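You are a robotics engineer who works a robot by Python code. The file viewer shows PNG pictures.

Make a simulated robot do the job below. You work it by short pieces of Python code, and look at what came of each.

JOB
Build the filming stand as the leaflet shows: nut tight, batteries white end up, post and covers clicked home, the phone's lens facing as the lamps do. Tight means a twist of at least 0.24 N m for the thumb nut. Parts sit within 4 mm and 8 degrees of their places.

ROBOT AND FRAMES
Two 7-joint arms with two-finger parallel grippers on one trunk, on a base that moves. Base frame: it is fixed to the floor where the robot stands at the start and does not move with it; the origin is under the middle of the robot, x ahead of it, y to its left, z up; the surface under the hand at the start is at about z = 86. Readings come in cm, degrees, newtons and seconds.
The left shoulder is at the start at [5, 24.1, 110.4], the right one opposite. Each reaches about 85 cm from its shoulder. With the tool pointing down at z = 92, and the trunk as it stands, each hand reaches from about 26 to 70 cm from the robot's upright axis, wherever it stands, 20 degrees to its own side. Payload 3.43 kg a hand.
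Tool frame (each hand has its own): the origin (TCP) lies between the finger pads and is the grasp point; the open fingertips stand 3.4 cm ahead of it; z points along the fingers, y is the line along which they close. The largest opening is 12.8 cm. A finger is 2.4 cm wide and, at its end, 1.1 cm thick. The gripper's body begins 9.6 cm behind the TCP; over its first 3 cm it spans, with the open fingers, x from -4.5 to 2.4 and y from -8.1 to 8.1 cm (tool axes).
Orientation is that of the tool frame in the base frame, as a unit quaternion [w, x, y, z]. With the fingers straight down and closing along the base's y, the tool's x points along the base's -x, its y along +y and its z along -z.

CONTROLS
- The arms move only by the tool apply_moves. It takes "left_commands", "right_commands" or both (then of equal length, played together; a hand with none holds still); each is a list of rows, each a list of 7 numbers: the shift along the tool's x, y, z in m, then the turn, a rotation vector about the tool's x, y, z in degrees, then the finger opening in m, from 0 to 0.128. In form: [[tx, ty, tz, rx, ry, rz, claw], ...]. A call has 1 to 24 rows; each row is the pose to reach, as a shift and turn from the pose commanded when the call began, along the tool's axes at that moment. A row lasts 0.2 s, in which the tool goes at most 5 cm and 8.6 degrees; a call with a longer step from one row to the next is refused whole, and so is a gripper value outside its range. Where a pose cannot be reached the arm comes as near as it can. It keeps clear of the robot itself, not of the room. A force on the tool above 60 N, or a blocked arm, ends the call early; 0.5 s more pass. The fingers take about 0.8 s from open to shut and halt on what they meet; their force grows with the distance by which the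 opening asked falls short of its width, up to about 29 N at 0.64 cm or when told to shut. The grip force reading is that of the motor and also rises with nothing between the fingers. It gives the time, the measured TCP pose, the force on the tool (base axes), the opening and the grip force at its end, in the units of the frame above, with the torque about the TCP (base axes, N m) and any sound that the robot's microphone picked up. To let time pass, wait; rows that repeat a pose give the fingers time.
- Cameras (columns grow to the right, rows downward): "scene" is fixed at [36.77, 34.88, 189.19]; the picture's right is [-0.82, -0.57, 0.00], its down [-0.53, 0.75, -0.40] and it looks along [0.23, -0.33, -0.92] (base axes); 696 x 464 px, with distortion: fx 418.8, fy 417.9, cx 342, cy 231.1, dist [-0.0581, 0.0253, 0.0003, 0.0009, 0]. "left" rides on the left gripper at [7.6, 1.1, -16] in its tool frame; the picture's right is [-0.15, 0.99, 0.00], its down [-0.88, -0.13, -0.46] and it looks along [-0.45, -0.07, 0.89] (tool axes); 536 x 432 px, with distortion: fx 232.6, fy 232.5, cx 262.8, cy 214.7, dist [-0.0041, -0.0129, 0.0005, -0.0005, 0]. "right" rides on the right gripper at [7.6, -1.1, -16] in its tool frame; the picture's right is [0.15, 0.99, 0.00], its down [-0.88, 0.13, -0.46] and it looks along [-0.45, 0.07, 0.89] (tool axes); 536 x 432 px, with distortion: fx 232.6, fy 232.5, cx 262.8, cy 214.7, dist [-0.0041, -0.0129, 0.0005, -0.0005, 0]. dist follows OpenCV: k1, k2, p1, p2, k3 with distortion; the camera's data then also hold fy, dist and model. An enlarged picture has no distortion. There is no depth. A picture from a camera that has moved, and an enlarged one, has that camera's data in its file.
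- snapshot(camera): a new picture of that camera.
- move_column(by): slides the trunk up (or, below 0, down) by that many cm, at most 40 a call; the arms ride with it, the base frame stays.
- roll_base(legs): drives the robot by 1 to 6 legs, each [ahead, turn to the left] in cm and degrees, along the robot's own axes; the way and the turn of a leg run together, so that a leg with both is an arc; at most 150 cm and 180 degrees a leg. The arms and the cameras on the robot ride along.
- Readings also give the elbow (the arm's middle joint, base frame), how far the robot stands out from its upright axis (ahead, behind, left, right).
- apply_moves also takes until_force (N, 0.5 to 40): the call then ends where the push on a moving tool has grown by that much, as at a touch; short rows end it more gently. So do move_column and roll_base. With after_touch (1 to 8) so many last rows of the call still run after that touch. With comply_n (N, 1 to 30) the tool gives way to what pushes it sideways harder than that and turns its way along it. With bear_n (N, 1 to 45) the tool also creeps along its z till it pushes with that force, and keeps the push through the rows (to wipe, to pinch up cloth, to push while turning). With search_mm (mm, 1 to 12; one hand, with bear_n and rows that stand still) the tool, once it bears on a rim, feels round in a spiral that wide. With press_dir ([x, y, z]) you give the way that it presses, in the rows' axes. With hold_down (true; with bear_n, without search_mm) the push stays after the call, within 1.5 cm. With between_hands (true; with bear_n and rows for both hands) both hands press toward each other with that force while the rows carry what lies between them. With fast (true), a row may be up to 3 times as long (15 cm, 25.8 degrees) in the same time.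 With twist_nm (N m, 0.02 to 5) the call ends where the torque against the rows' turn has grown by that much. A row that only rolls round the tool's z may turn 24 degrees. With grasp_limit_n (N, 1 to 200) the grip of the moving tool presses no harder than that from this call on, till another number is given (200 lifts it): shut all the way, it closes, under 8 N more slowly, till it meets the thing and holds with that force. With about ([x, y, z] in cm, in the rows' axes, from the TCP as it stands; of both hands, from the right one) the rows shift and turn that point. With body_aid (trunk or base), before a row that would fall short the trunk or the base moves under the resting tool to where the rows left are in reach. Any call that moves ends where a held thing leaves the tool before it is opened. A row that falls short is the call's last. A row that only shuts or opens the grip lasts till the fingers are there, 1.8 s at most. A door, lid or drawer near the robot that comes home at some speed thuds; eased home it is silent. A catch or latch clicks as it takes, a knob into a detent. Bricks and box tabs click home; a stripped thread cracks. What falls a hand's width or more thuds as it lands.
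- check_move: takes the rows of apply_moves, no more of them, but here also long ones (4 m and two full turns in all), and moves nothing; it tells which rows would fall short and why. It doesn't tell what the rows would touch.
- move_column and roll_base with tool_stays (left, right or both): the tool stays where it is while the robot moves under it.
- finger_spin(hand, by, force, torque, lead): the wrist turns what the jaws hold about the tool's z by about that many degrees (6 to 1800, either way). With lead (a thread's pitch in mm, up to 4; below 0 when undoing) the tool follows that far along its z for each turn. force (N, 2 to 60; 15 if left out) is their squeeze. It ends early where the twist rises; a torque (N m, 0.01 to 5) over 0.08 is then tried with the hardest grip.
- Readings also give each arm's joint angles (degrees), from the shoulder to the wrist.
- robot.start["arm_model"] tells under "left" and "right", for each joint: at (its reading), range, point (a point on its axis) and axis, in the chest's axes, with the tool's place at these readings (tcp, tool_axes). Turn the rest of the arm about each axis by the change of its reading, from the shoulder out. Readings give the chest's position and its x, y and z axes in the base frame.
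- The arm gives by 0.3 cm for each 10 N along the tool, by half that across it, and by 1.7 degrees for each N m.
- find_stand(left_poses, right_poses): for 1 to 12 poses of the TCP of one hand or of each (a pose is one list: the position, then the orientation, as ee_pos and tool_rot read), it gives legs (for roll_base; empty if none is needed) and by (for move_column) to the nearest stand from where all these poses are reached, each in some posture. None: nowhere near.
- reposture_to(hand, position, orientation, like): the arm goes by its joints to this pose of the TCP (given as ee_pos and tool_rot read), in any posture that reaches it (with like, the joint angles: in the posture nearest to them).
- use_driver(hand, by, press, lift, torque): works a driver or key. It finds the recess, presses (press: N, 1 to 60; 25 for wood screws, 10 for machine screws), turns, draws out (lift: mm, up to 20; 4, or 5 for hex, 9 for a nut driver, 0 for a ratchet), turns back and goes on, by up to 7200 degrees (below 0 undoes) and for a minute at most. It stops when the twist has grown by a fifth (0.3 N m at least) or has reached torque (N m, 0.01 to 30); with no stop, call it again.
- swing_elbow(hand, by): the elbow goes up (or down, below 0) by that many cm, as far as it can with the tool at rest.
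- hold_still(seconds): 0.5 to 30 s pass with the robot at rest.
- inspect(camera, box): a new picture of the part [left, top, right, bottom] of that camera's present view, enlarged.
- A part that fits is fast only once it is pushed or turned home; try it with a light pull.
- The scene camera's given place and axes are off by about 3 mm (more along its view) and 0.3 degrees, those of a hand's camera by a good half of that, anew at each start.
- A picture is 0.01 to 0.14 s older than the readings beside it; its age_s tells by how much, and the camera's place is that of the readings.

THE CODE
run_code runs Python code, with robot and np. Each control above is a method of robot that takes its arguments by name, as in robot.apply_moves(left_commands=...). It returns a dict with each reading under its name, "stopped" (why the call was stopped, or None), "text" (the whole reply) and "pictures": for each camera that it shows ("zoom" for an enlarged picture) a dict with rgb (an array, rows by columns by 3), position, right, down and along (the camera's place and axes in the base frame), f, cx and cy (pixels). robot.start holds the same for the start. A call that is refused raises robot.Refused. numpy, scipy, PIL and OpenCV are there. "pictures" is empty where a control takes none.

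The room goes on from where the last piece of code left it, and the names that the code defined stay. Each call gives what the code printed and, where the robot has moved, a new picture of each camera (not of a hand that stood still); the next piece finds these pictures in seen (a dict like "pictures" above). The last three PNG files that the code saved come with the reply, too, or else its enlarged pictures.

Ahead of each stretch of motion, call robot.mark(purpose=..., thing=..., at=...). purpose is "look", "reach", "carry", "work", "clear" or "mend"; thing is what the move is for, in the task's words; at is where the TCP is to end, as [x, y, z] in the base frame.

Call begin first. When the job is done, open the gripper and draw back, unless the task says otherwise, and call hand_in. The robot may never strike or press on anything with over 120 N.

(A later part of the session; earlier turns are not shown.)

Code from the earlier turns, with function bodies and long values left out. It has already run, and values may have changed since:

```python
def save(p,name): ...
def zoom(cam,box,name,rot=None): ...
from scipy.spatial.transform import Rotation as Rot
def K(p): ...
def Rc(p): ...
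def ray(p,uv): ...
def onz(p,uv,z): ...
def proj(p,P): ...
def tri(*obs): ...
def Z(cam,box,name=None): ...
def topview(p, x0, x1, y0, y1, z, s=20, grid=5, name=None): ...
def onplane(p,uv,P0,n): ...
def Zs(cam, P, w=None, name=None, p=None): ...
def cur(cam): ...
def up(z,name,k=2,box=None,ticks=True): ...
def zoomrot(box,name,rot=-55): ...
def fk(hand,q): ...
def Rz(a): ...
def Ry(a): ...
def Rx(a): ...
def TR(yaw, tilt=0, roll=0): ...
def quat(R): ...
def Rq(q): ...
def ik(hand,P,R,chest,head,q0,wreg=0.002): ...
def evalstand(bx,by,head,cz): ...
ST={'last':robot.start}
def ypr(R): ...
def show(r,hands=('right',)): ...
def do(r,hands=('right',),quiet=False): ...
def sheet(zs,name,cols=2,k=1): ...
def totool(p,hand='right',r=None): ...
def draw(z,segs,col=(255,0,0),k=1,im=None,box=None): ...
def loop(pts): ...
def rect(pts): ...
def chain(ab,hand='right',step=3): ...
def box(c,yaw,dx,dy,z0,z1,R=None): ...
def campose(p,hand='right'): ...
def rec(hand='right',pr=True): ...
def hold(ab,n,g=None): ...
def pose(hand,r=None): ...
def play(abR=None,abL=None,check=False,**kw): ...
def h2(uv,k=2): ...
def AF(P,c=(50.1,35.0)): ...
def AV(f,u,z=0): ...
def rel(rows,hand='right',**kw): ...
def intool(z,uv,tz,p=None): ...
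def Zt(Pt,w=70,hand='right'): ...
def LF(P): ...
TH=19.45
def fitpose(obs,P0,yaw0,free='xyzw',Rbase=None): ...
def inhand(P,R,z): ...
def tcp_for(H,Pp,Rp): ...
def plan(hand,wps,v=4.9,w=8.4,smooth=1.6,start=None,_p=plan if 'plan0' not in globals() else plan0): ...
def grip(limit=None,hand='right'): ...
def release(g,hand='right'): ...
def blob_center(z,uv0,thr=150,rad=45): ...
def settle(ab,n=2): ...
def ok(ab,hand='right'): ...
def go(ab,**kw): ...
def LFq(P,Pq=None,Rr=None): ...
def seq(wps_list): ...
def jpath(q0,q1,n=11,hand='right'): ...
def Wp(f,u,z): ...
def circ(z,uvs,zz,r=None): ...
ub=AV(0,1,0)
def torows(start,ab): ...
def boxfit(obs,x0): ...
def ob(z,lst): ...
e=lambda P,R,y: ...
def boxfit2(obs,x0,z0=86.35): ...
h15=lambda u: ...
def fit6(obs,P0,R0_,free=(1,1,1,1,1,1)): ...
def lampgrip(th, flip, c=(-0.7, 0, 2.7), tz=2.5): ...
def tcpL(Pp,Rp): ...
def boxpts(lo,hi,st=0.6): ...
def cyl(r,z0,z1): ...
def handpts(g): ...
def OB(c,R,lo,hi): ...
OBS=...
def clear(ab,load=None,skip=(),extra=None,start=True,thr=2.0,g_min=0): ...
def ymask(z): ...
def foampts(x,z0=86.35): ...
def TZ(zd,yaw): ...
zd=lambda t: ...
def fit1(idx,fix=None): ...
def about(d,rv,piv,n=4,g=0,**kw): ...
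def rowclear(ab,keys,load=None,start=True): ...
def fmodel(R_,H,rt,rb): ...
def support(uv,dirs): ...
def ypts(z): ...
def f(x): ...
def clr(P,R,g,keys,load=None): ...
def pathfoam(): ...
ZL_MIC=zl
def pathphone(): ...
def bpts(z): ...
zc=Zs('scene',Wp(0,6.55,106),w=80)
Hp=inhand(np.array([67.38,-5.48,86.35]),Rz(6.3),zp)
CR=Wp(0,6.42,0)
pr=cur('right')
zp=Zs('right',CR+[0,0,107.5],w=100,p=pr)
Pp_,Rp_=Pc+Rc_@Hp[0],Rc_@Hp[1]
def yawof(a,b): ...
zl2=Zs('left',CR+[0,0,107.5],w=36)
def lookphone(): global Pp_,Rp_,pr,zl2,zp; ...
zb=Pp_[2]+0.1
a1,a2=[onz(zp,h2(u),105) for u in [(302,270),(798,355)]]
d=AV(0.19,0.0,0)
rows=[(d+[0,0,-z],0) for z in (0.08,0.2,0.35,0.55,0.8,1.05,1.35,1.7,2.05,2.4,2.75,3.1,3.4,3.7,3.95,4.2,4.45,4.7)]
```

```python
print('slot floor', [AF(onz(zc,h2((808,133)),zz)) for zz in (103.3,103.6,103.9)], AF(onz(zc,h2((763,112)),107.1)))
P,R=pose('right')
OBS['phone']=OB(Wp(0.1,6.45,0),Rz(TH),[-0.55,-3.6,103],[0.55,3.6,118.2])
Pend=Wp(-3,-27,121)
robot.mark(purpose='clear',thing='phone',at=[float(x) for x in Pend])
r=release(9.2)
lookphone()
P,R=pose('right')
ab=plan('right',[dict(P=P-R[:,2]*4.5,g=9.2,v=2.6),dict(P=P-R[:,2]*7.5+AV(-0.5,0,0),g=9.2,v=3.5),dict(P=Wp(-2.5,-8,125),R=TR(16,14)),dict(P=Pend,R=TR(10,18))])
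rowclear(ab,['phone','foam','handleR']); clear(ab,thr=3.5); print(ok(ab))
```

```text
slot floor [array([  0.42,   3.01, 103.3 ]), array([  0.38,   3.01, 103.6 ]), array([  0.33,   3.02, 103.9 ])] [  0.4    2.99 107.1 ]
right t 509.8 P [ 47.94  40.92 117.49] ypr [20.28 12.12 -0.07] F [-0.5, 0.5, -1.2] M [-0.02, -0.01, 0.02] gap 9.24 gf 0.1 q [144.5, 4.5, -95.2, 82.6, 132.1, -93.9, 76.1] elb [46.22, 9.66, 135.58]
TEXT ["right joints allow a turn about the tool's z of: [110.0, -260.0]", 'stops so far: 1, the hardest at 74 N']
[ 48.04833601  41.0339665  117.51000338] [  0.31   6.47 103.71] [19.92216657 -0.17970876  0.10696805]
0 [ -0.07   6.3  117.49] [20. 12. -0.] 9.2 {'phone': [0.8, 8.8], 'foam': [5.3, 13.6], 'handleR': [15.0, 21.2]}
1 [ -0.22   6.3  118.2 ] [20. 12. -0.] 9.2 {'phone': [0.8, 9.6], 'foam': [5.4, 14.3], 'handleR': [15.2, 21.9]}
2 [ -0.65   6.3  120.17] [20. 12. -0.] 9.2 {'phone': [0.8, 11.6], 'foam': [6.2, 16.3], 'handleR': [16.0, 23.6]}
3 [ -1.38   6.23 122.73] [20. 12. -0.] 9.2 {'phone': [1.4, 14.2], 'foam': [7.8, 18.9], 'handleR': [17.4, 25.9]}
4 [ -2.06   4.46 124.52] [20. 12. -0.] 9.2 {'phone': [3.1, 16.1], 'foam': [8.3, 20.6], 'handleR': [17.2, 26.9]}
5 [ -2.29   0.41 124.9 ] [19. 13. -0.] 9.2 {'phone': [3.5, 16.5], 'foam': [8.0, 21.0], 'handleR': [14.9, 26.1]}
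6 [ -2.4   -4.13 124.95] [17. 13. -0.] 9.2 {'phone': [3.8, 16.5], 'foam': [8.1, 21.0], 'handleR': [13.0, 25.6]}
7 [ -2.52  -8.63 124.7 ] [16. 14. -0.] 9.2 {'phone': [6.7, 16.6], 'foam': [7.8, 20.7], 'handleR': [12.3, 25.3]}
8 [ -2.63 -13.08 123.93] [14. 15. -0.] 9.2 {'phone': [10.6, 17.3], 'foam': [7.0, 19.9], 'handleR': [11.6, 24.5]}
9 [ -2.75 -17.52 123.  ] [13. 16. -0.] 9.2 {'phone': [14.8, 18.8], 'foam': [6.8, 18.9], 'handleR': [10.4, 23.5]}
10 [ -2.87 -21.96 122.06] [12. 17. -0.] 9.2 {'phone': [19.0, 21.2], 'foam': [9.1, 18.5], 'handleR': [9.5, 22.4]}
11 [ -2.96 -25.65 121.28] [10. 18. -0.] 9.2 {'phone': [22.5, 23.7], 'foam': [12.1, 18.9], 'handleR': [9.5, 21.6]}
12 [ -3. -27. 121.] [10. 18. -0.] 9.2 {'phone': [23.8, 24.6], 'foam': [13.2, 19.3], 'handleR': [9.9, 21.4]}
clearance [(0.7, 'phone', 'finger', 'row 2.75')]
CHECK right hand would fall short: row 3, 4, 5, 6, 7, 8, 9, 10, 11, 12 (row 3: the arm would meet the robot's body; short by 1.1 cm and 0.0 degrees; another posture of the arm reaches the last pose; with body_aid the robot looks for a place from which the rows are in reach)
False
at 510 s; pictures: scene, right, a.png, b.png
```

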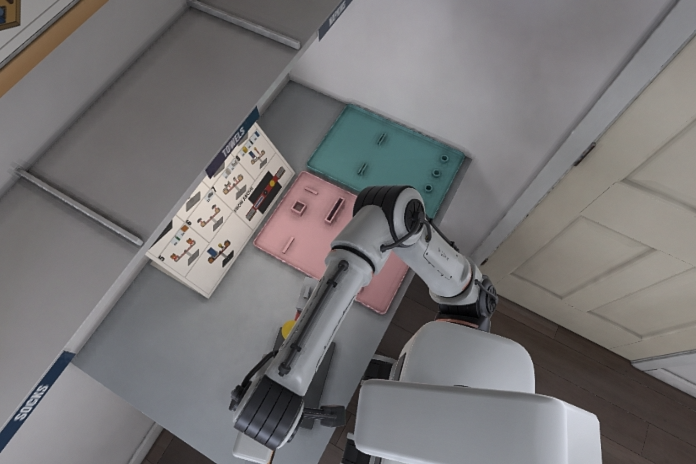

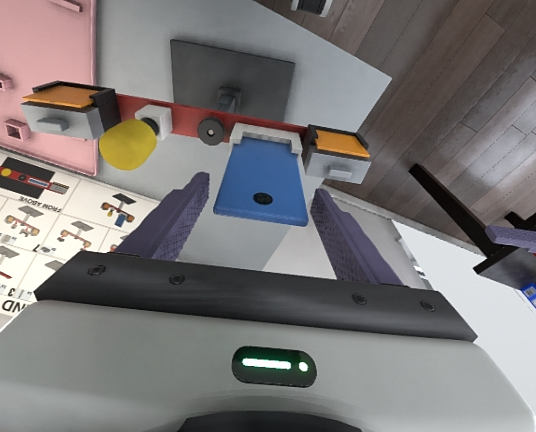

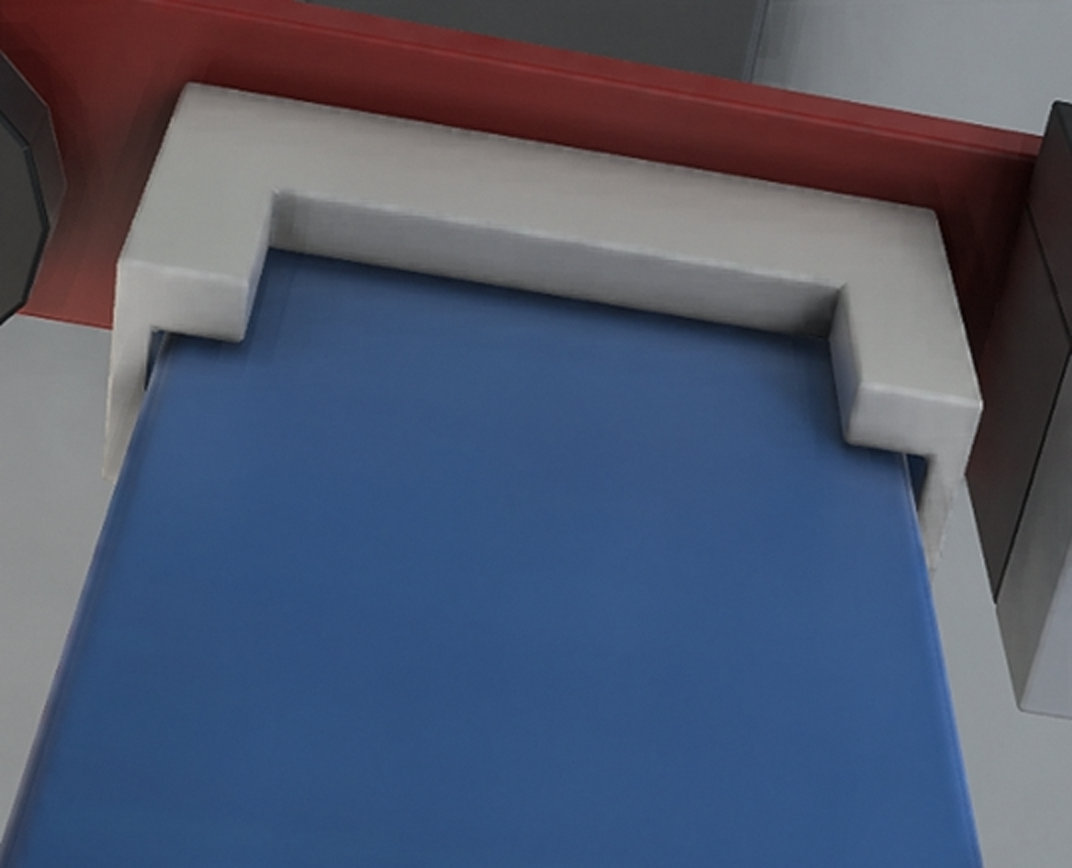

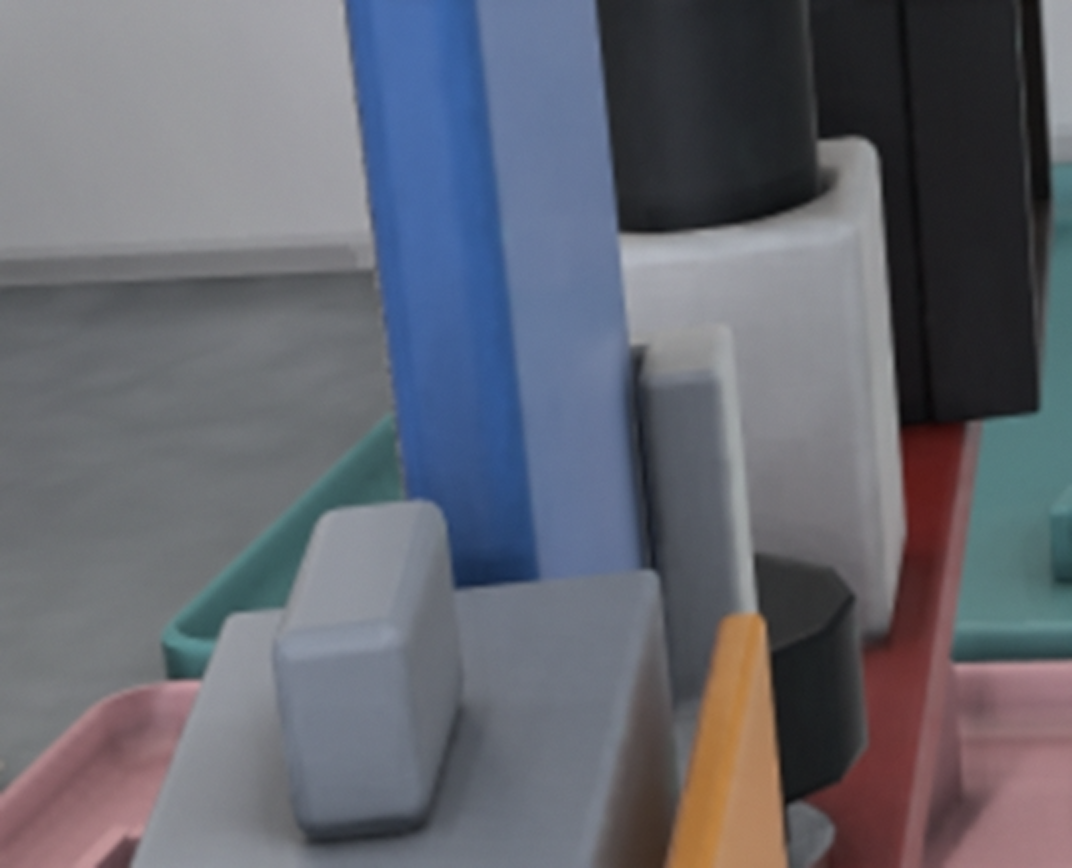

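```python
Pend=Wp(0,-31,119)
ab=plan('right',[dict(P=P+[0,0,4.2],g=9.2,v=2.6),dict(P=P+AV(1.8,0,7.3),g=9.2,v=3.2),dict(P=Wp(3.5,-8,124.5),R=TR(17,12)),dict(P=Pend,R=TR(10,18))])
rowclear(ab,['phone','foam','handleR']); c=clear(ab,thr=3.5); good=ok(ab); print(good)
```

```text
0 [ -0.07   6.3  117.49] [20. 12. -0.] 9.2 {'phone': [0.8, 8.8], 'foam': [5.3, 13.6], 'handleR': [15.0, 21.2]}
1 [ -0.07   6.3  118.24] [20. 12. -0.] 9.2 {'phone': [0.8, 9.5], 'foam': [5.4, 14.3], 'handleR': [15.2, 21.9]}
2 [ -0.02   6.3  120.28] [20. 12. -0.] 9.2 {'phone': [0.8, 11.5], 'foam': [6.2, 16.3], 'handleR': [16.1, 23.6]}
3 [  0.66   6.28 122.77] [20. 12. -0.] 9.2 {'phone': [1.2, 13.8], 'foam': [7.8, 18.6], 'handleR': [17.4, 25.6]}
4 [  1.73   4.7  124.41] [20. 12. -0.] 9.2 {'phone': [2.7, 15.3], 'foam': [8.3, 20.1], 'handleR': [17.2, 26.3]}
5 [  2.42   0.76 124.68] [19. 12. -0.] 9.2 {'phone': [3.2, 15.4], 'foam': [7.8, 20.3], 'handleR': [14.8, 25.3]}
6 [  2.98  -3.79 124.59] [18. 12. -0.] 9.2 {'phone': [3.5, 15.3], 'foam': [7.7, 20.2], 'handleR': [12.7, 24.5]}
7 [  3.21  -8.3  124.24] [17. 12. -0.] 9.2 {'phone': [6.4, 15.2], 'foam': [7.4, 19.8], 'handleR': [11.7, 24.0]}
8 [  2.78 -12.73 123.37] [16. 13. -0.] 9.2 {'phone': [10.2, 15.7], 'foam': [6.5, 18.9], 'handleR': [10.8, 23.1]}
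9 [  2.11 -17.14 122.31] [14. 14. -0.] 9.2 {'phone': [14.2, 17.3], 'foam': [6.0, 17.7], 'handleR': [9.8, 22.0]}
10 [  1.44 -21.55 121.26] [13. 16. -0.] 9.2 {'phone': [18.3, 19.7], 'foam': [8.3, 17.1], 'handleR': [8.6, 20.9]}
11 [  0.77 -25.96 120.21] [12. 17. -0.] 9.2 {'phone': [22.5, 22.8], 'foam': [12.0, 17.6], 'handleR': [8.6, 19.8]}
12 [  0.21 -29.65 119.32] [10. 18. -0.] 9.2 {'phone': [26.2, 25.7], 'foam': [15.4, 18.9], 'handleR': [10.3, 19.5]}
13 [ -0. -31. 119.] [10. 18. -0.] 9.2 {'phone': [27.5, 26.8], 'foam': [16.7, 19.5], 'handleR': [11.2, 19.6]}
clearance [(0.64, 'phone', 'finger', 'row 2.75')]
True
at 510 s; pictures: scene
```

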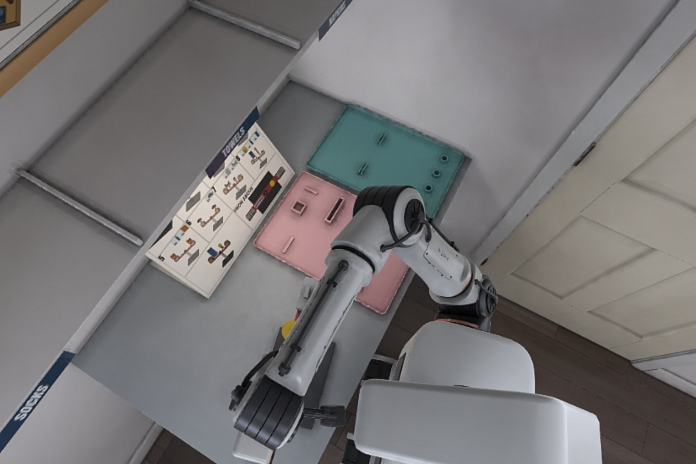

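```python
ab=plan('right',[dict(P=P+[0,0,5.0],g=9.6,v=2.6),dict(P=P+AV(2.0,0,7.6),g=9.6,v=3.0),dict(P=Wp(3.5,-8,124.8),R=TR(17,12)),dict(P=Pend,R=TR(10,18))])
c=clear(ab,thr=3.5); assert min(x[0] for x in c)>0.75
robot.mark(purpose='clear',thing='filming stand',at=[float(x) for x in Pend])
r=go(ab)
pr=cur('right'); ST['pic_right']=pr
zs=Zs('scene',Wp(0,0,106),w=290); up(zs,'a.png',2)
zr=Zs('right',Wp(0,-2,107),w=300,p=pr); up(zr,'b.png',2)
zl=Zs('left',Wp(0,8,104),w=240); up(zl,'c.png',2)
```

```text
clearance [(0.84, 'phone', 'finger', 'row 0.00')]
right t 513.4 P [ 60.43   5.99 118.92] ypr [ 9.77 18.13 -0.05] F [0.6, 0.3, -0.1] M [-0.02, -0.01, -0.02] gap 9.55 gf 0.0 q [150.7, 62.8, -99.5, 106.8, 115.9, -113.6, 55.3] elb [44.89, -18.21, 124.53]
TEXT ["right joints allow a turn about the tool's z of: [120.0, -220.0]", 'stops so far: 1, the hardest at 74 N']
at 513 s; pictures: scene, right, a.png, b.png, c.png
```

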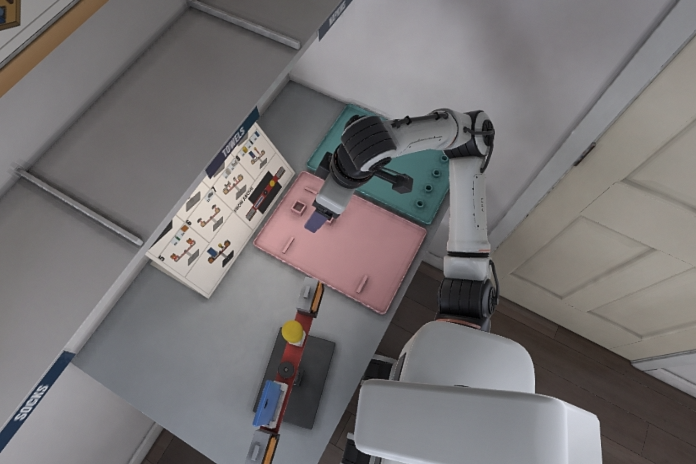

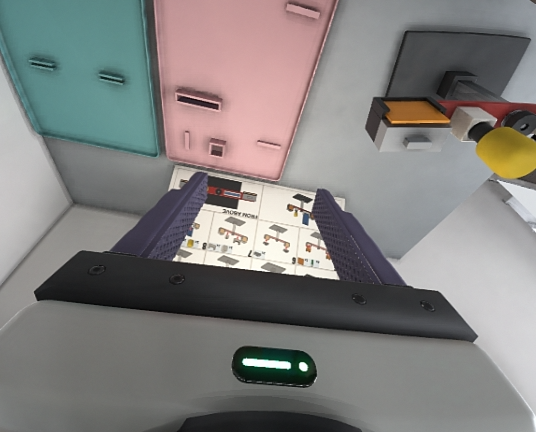

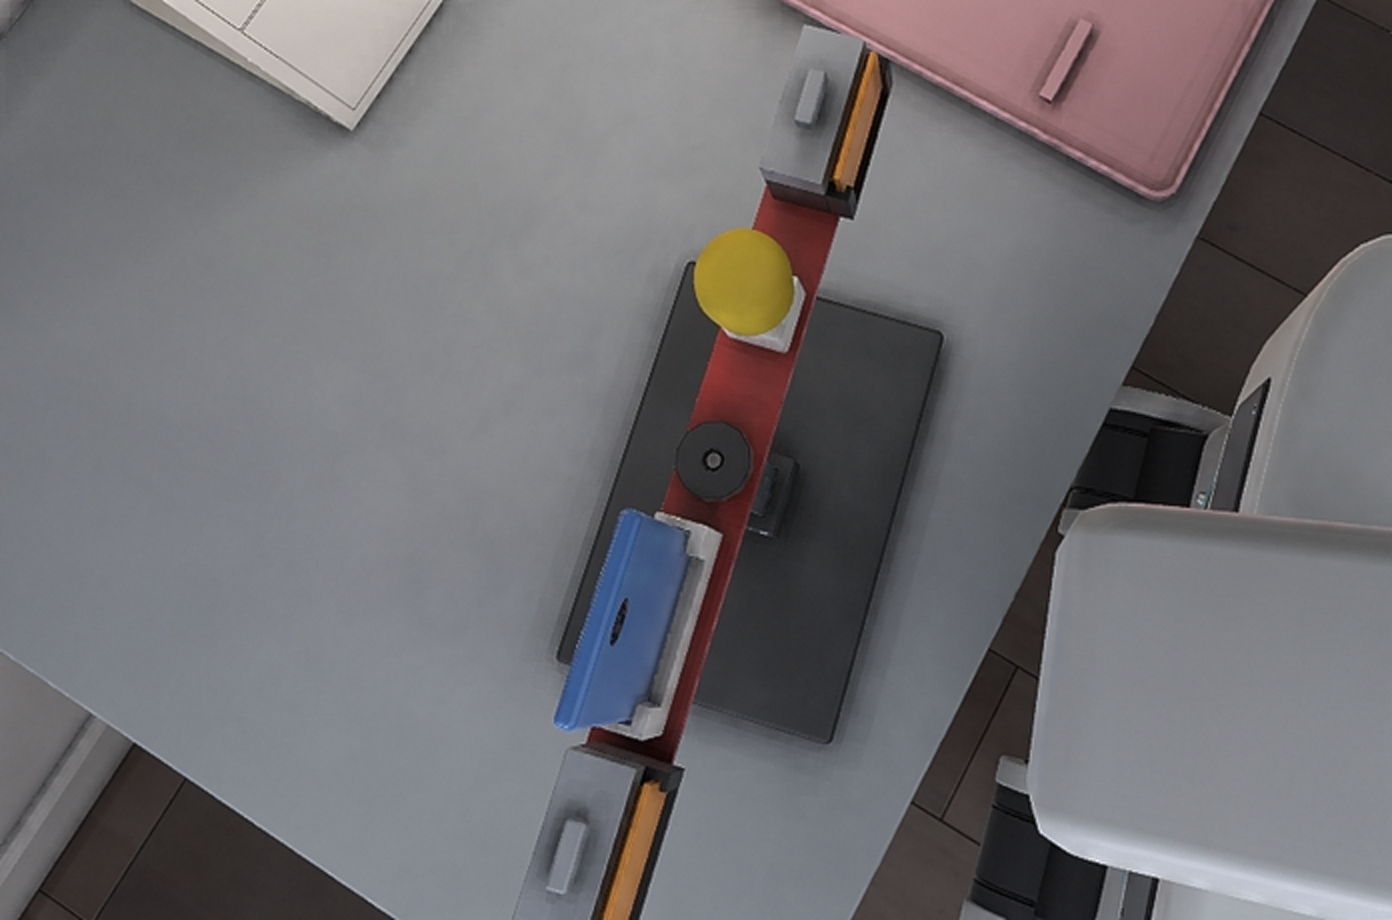

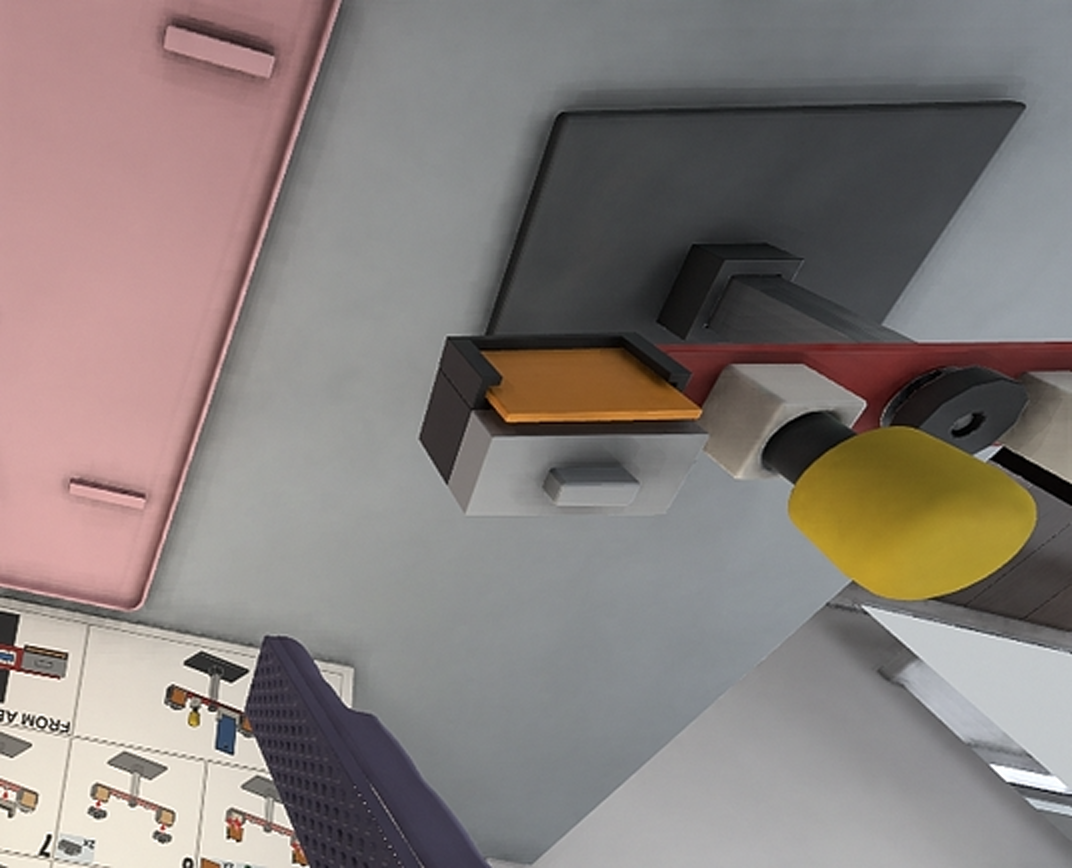

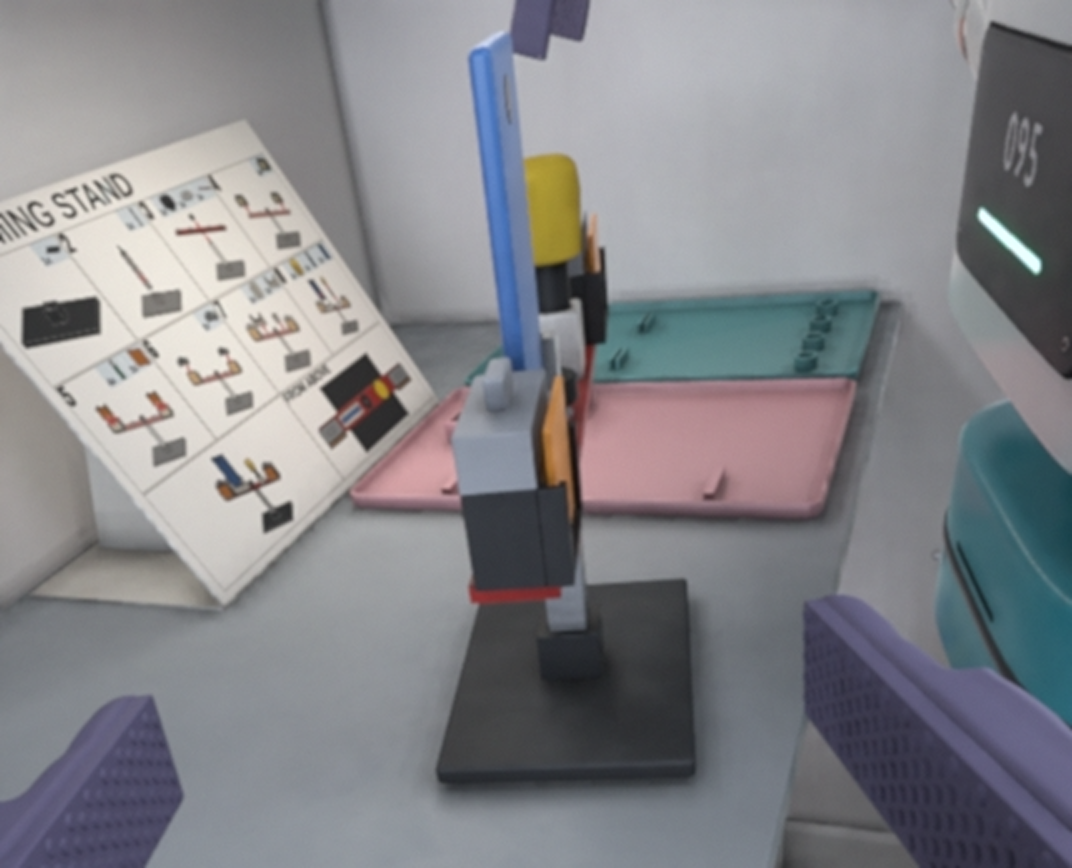

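```python
z1=Zs('right',Wp(-0.5,-15,105.5),w=100,p=pr); up(z1,'a.png',2)
z2=Zs('left',Wp(-0.5,17,105.5),w=70); up(z2,'b.png',2)
z3=Z('scene',[240,90,480,330]); up(z3,'c.png',2)
```

```text
at 513 s; pictures: a.png, b.png, c.png
```

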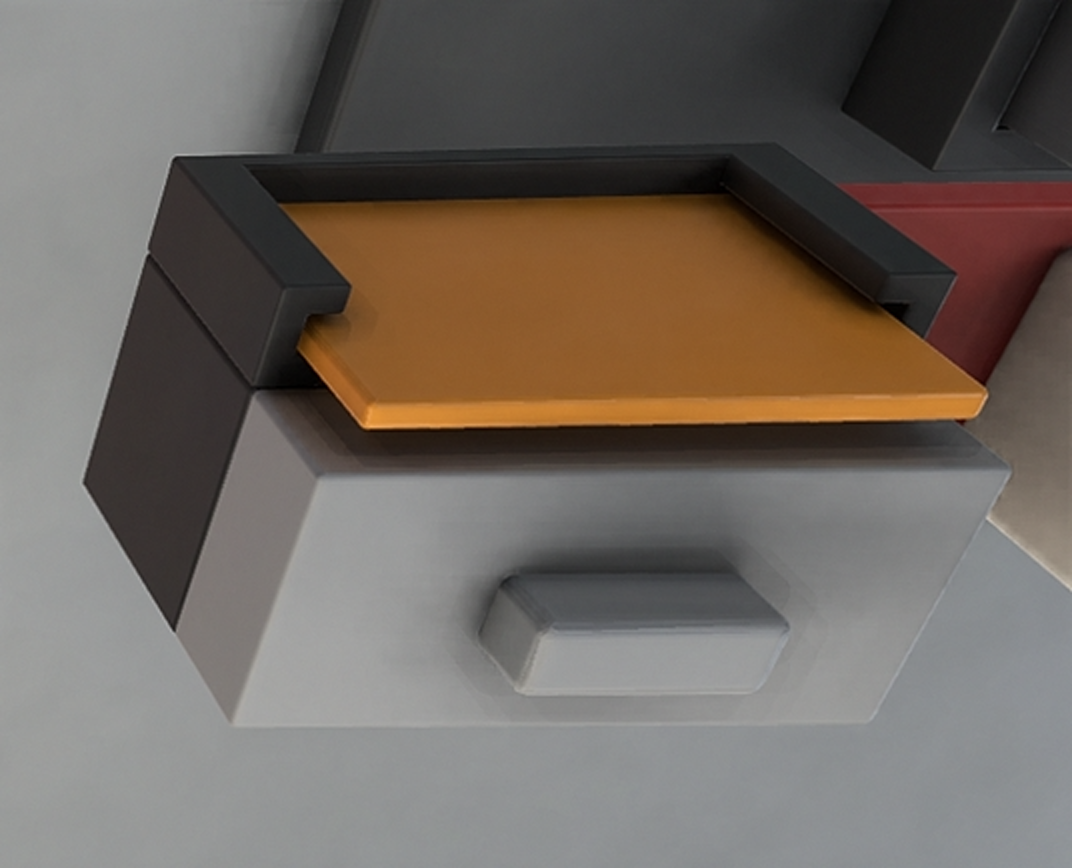

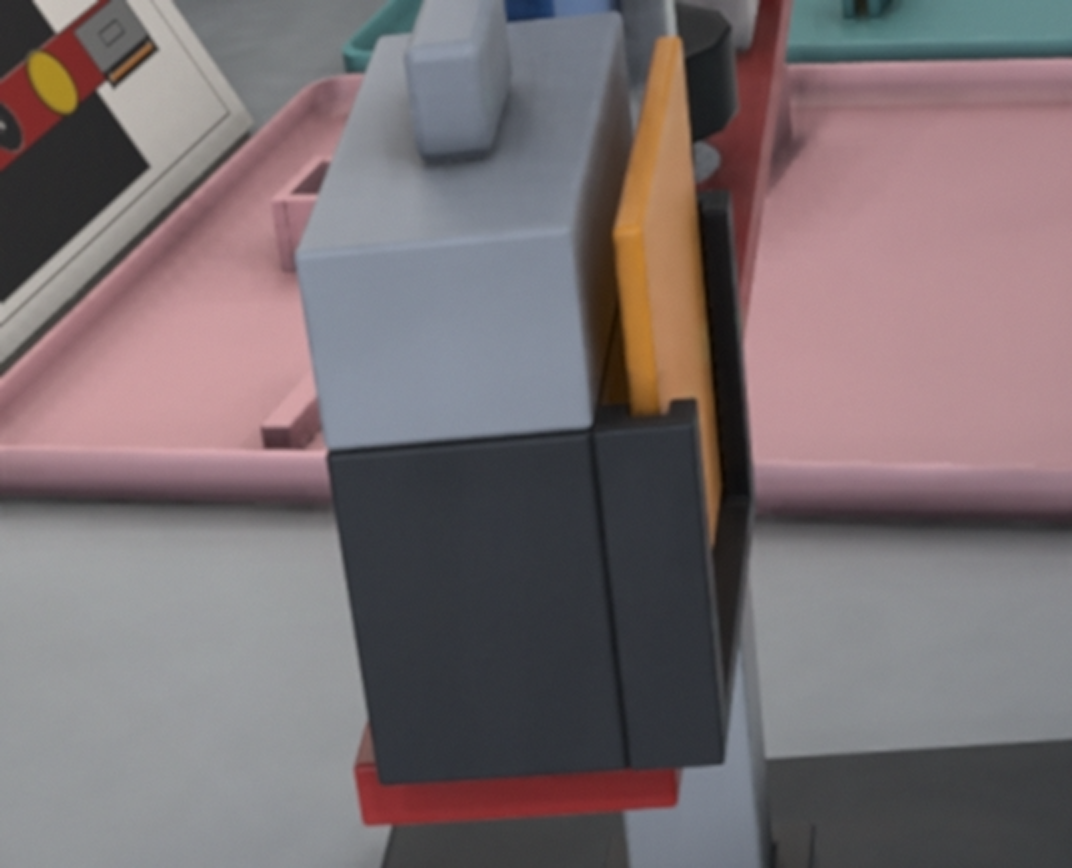

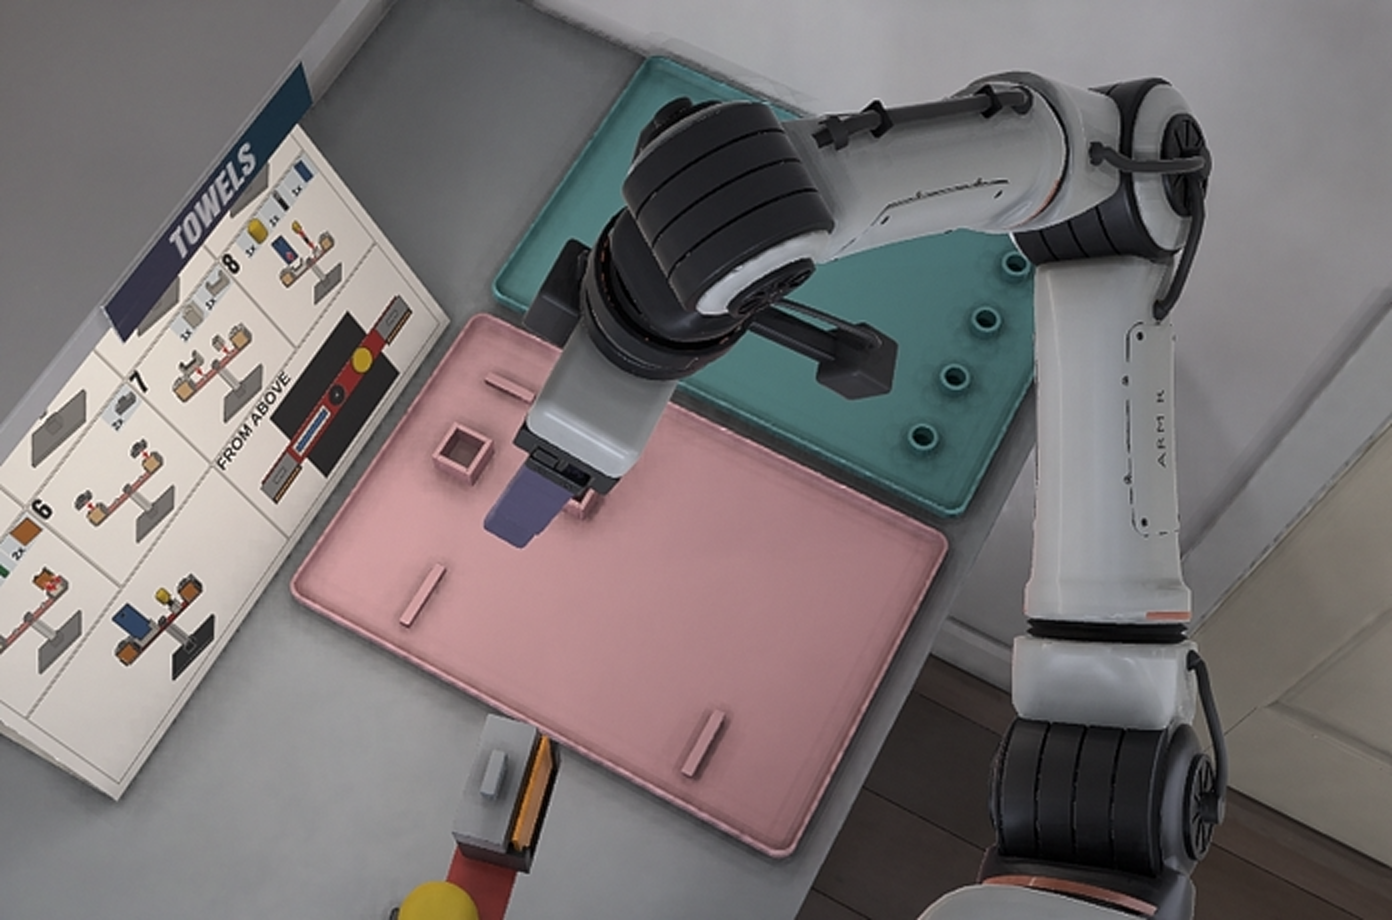

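```python
print('left lamp ',[ (n,AF(onplane(z2,h2(u),Wp(0,uu,0),ub))[[0,2]]) for n,u,uu in [('cover top',(574,230),18.1),('seam',(590,428),18.1),('bottom',(626,768),18.1),('filter top',(628,234),17.8)]])
z4=Zs('left',Wp(-1.2,-11.6,105.3),w=50); up(z4,'a.png',2)
print('right lamp',[ (n,AF(onplane(ZL_MIC,h2(u),Wp(0,uu,0),ub))[[0,2]]) for n,u,uu in [('cover top',(668,340),-11.6),('seam',(678,500),-11.6),('bottom',(696,777),-11.6),('filter top',(709,344),-11.9)]])
print(ST['last']['left_finger_gap'],ST['last']['right_finger_gap'],ST['last']['left_ee_pos'],ST['last']['right_ee_pos'])
```

```text
left lamp  [('cover top', array([ -1.32, 108.02])), ('seam', array([ -1.27, 105.99])), ('bottom', array([ -1.26, 102.14])), ('filter top', array([ -1.81, 107.82]))]
right lamp [('cover top', array([ -1.43, 107.99])), ('seam', array([ -1.42, 105.92])), ('bottom', array([ -1.4, 102.1])), ('filter top', array([ -1.98, 107.81]))]
12.79 9.55 [34.69, 70.97, 109.93] [60.43, 5.99, 118.92]
at 513 s; pictures: a.png
```

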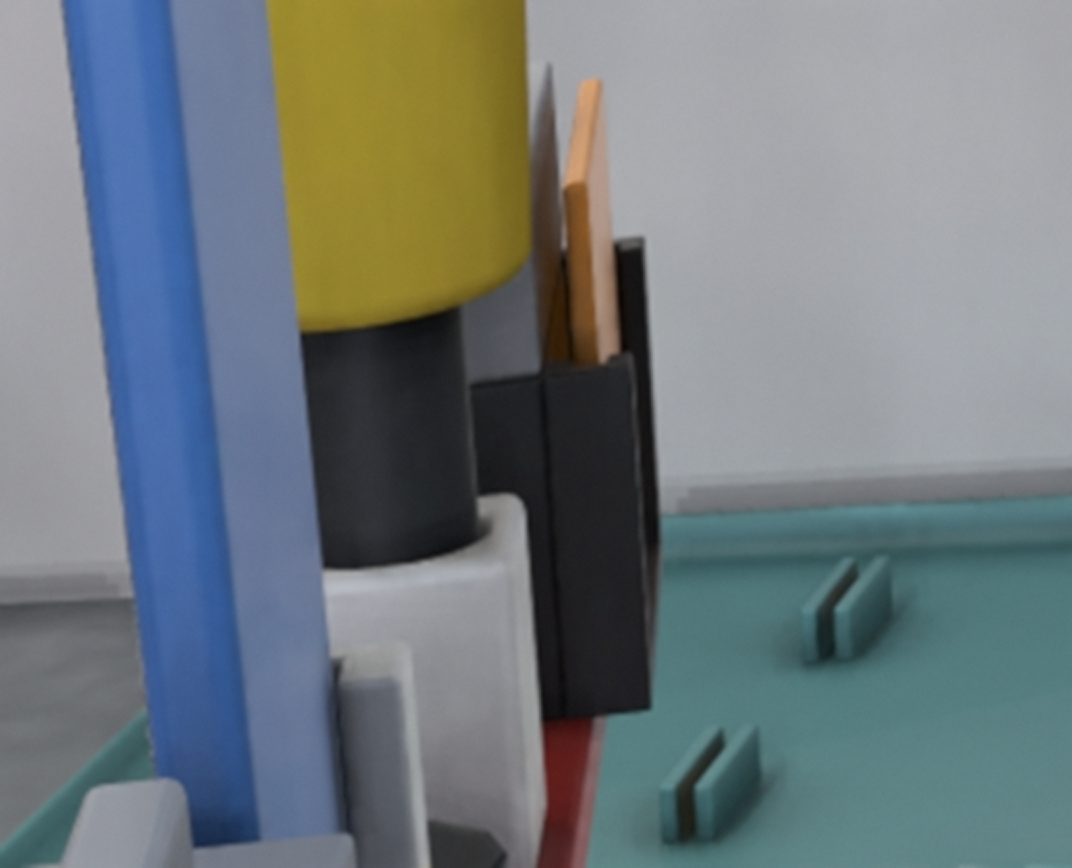

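Request:
hand_in()

```text
Handed in.
```

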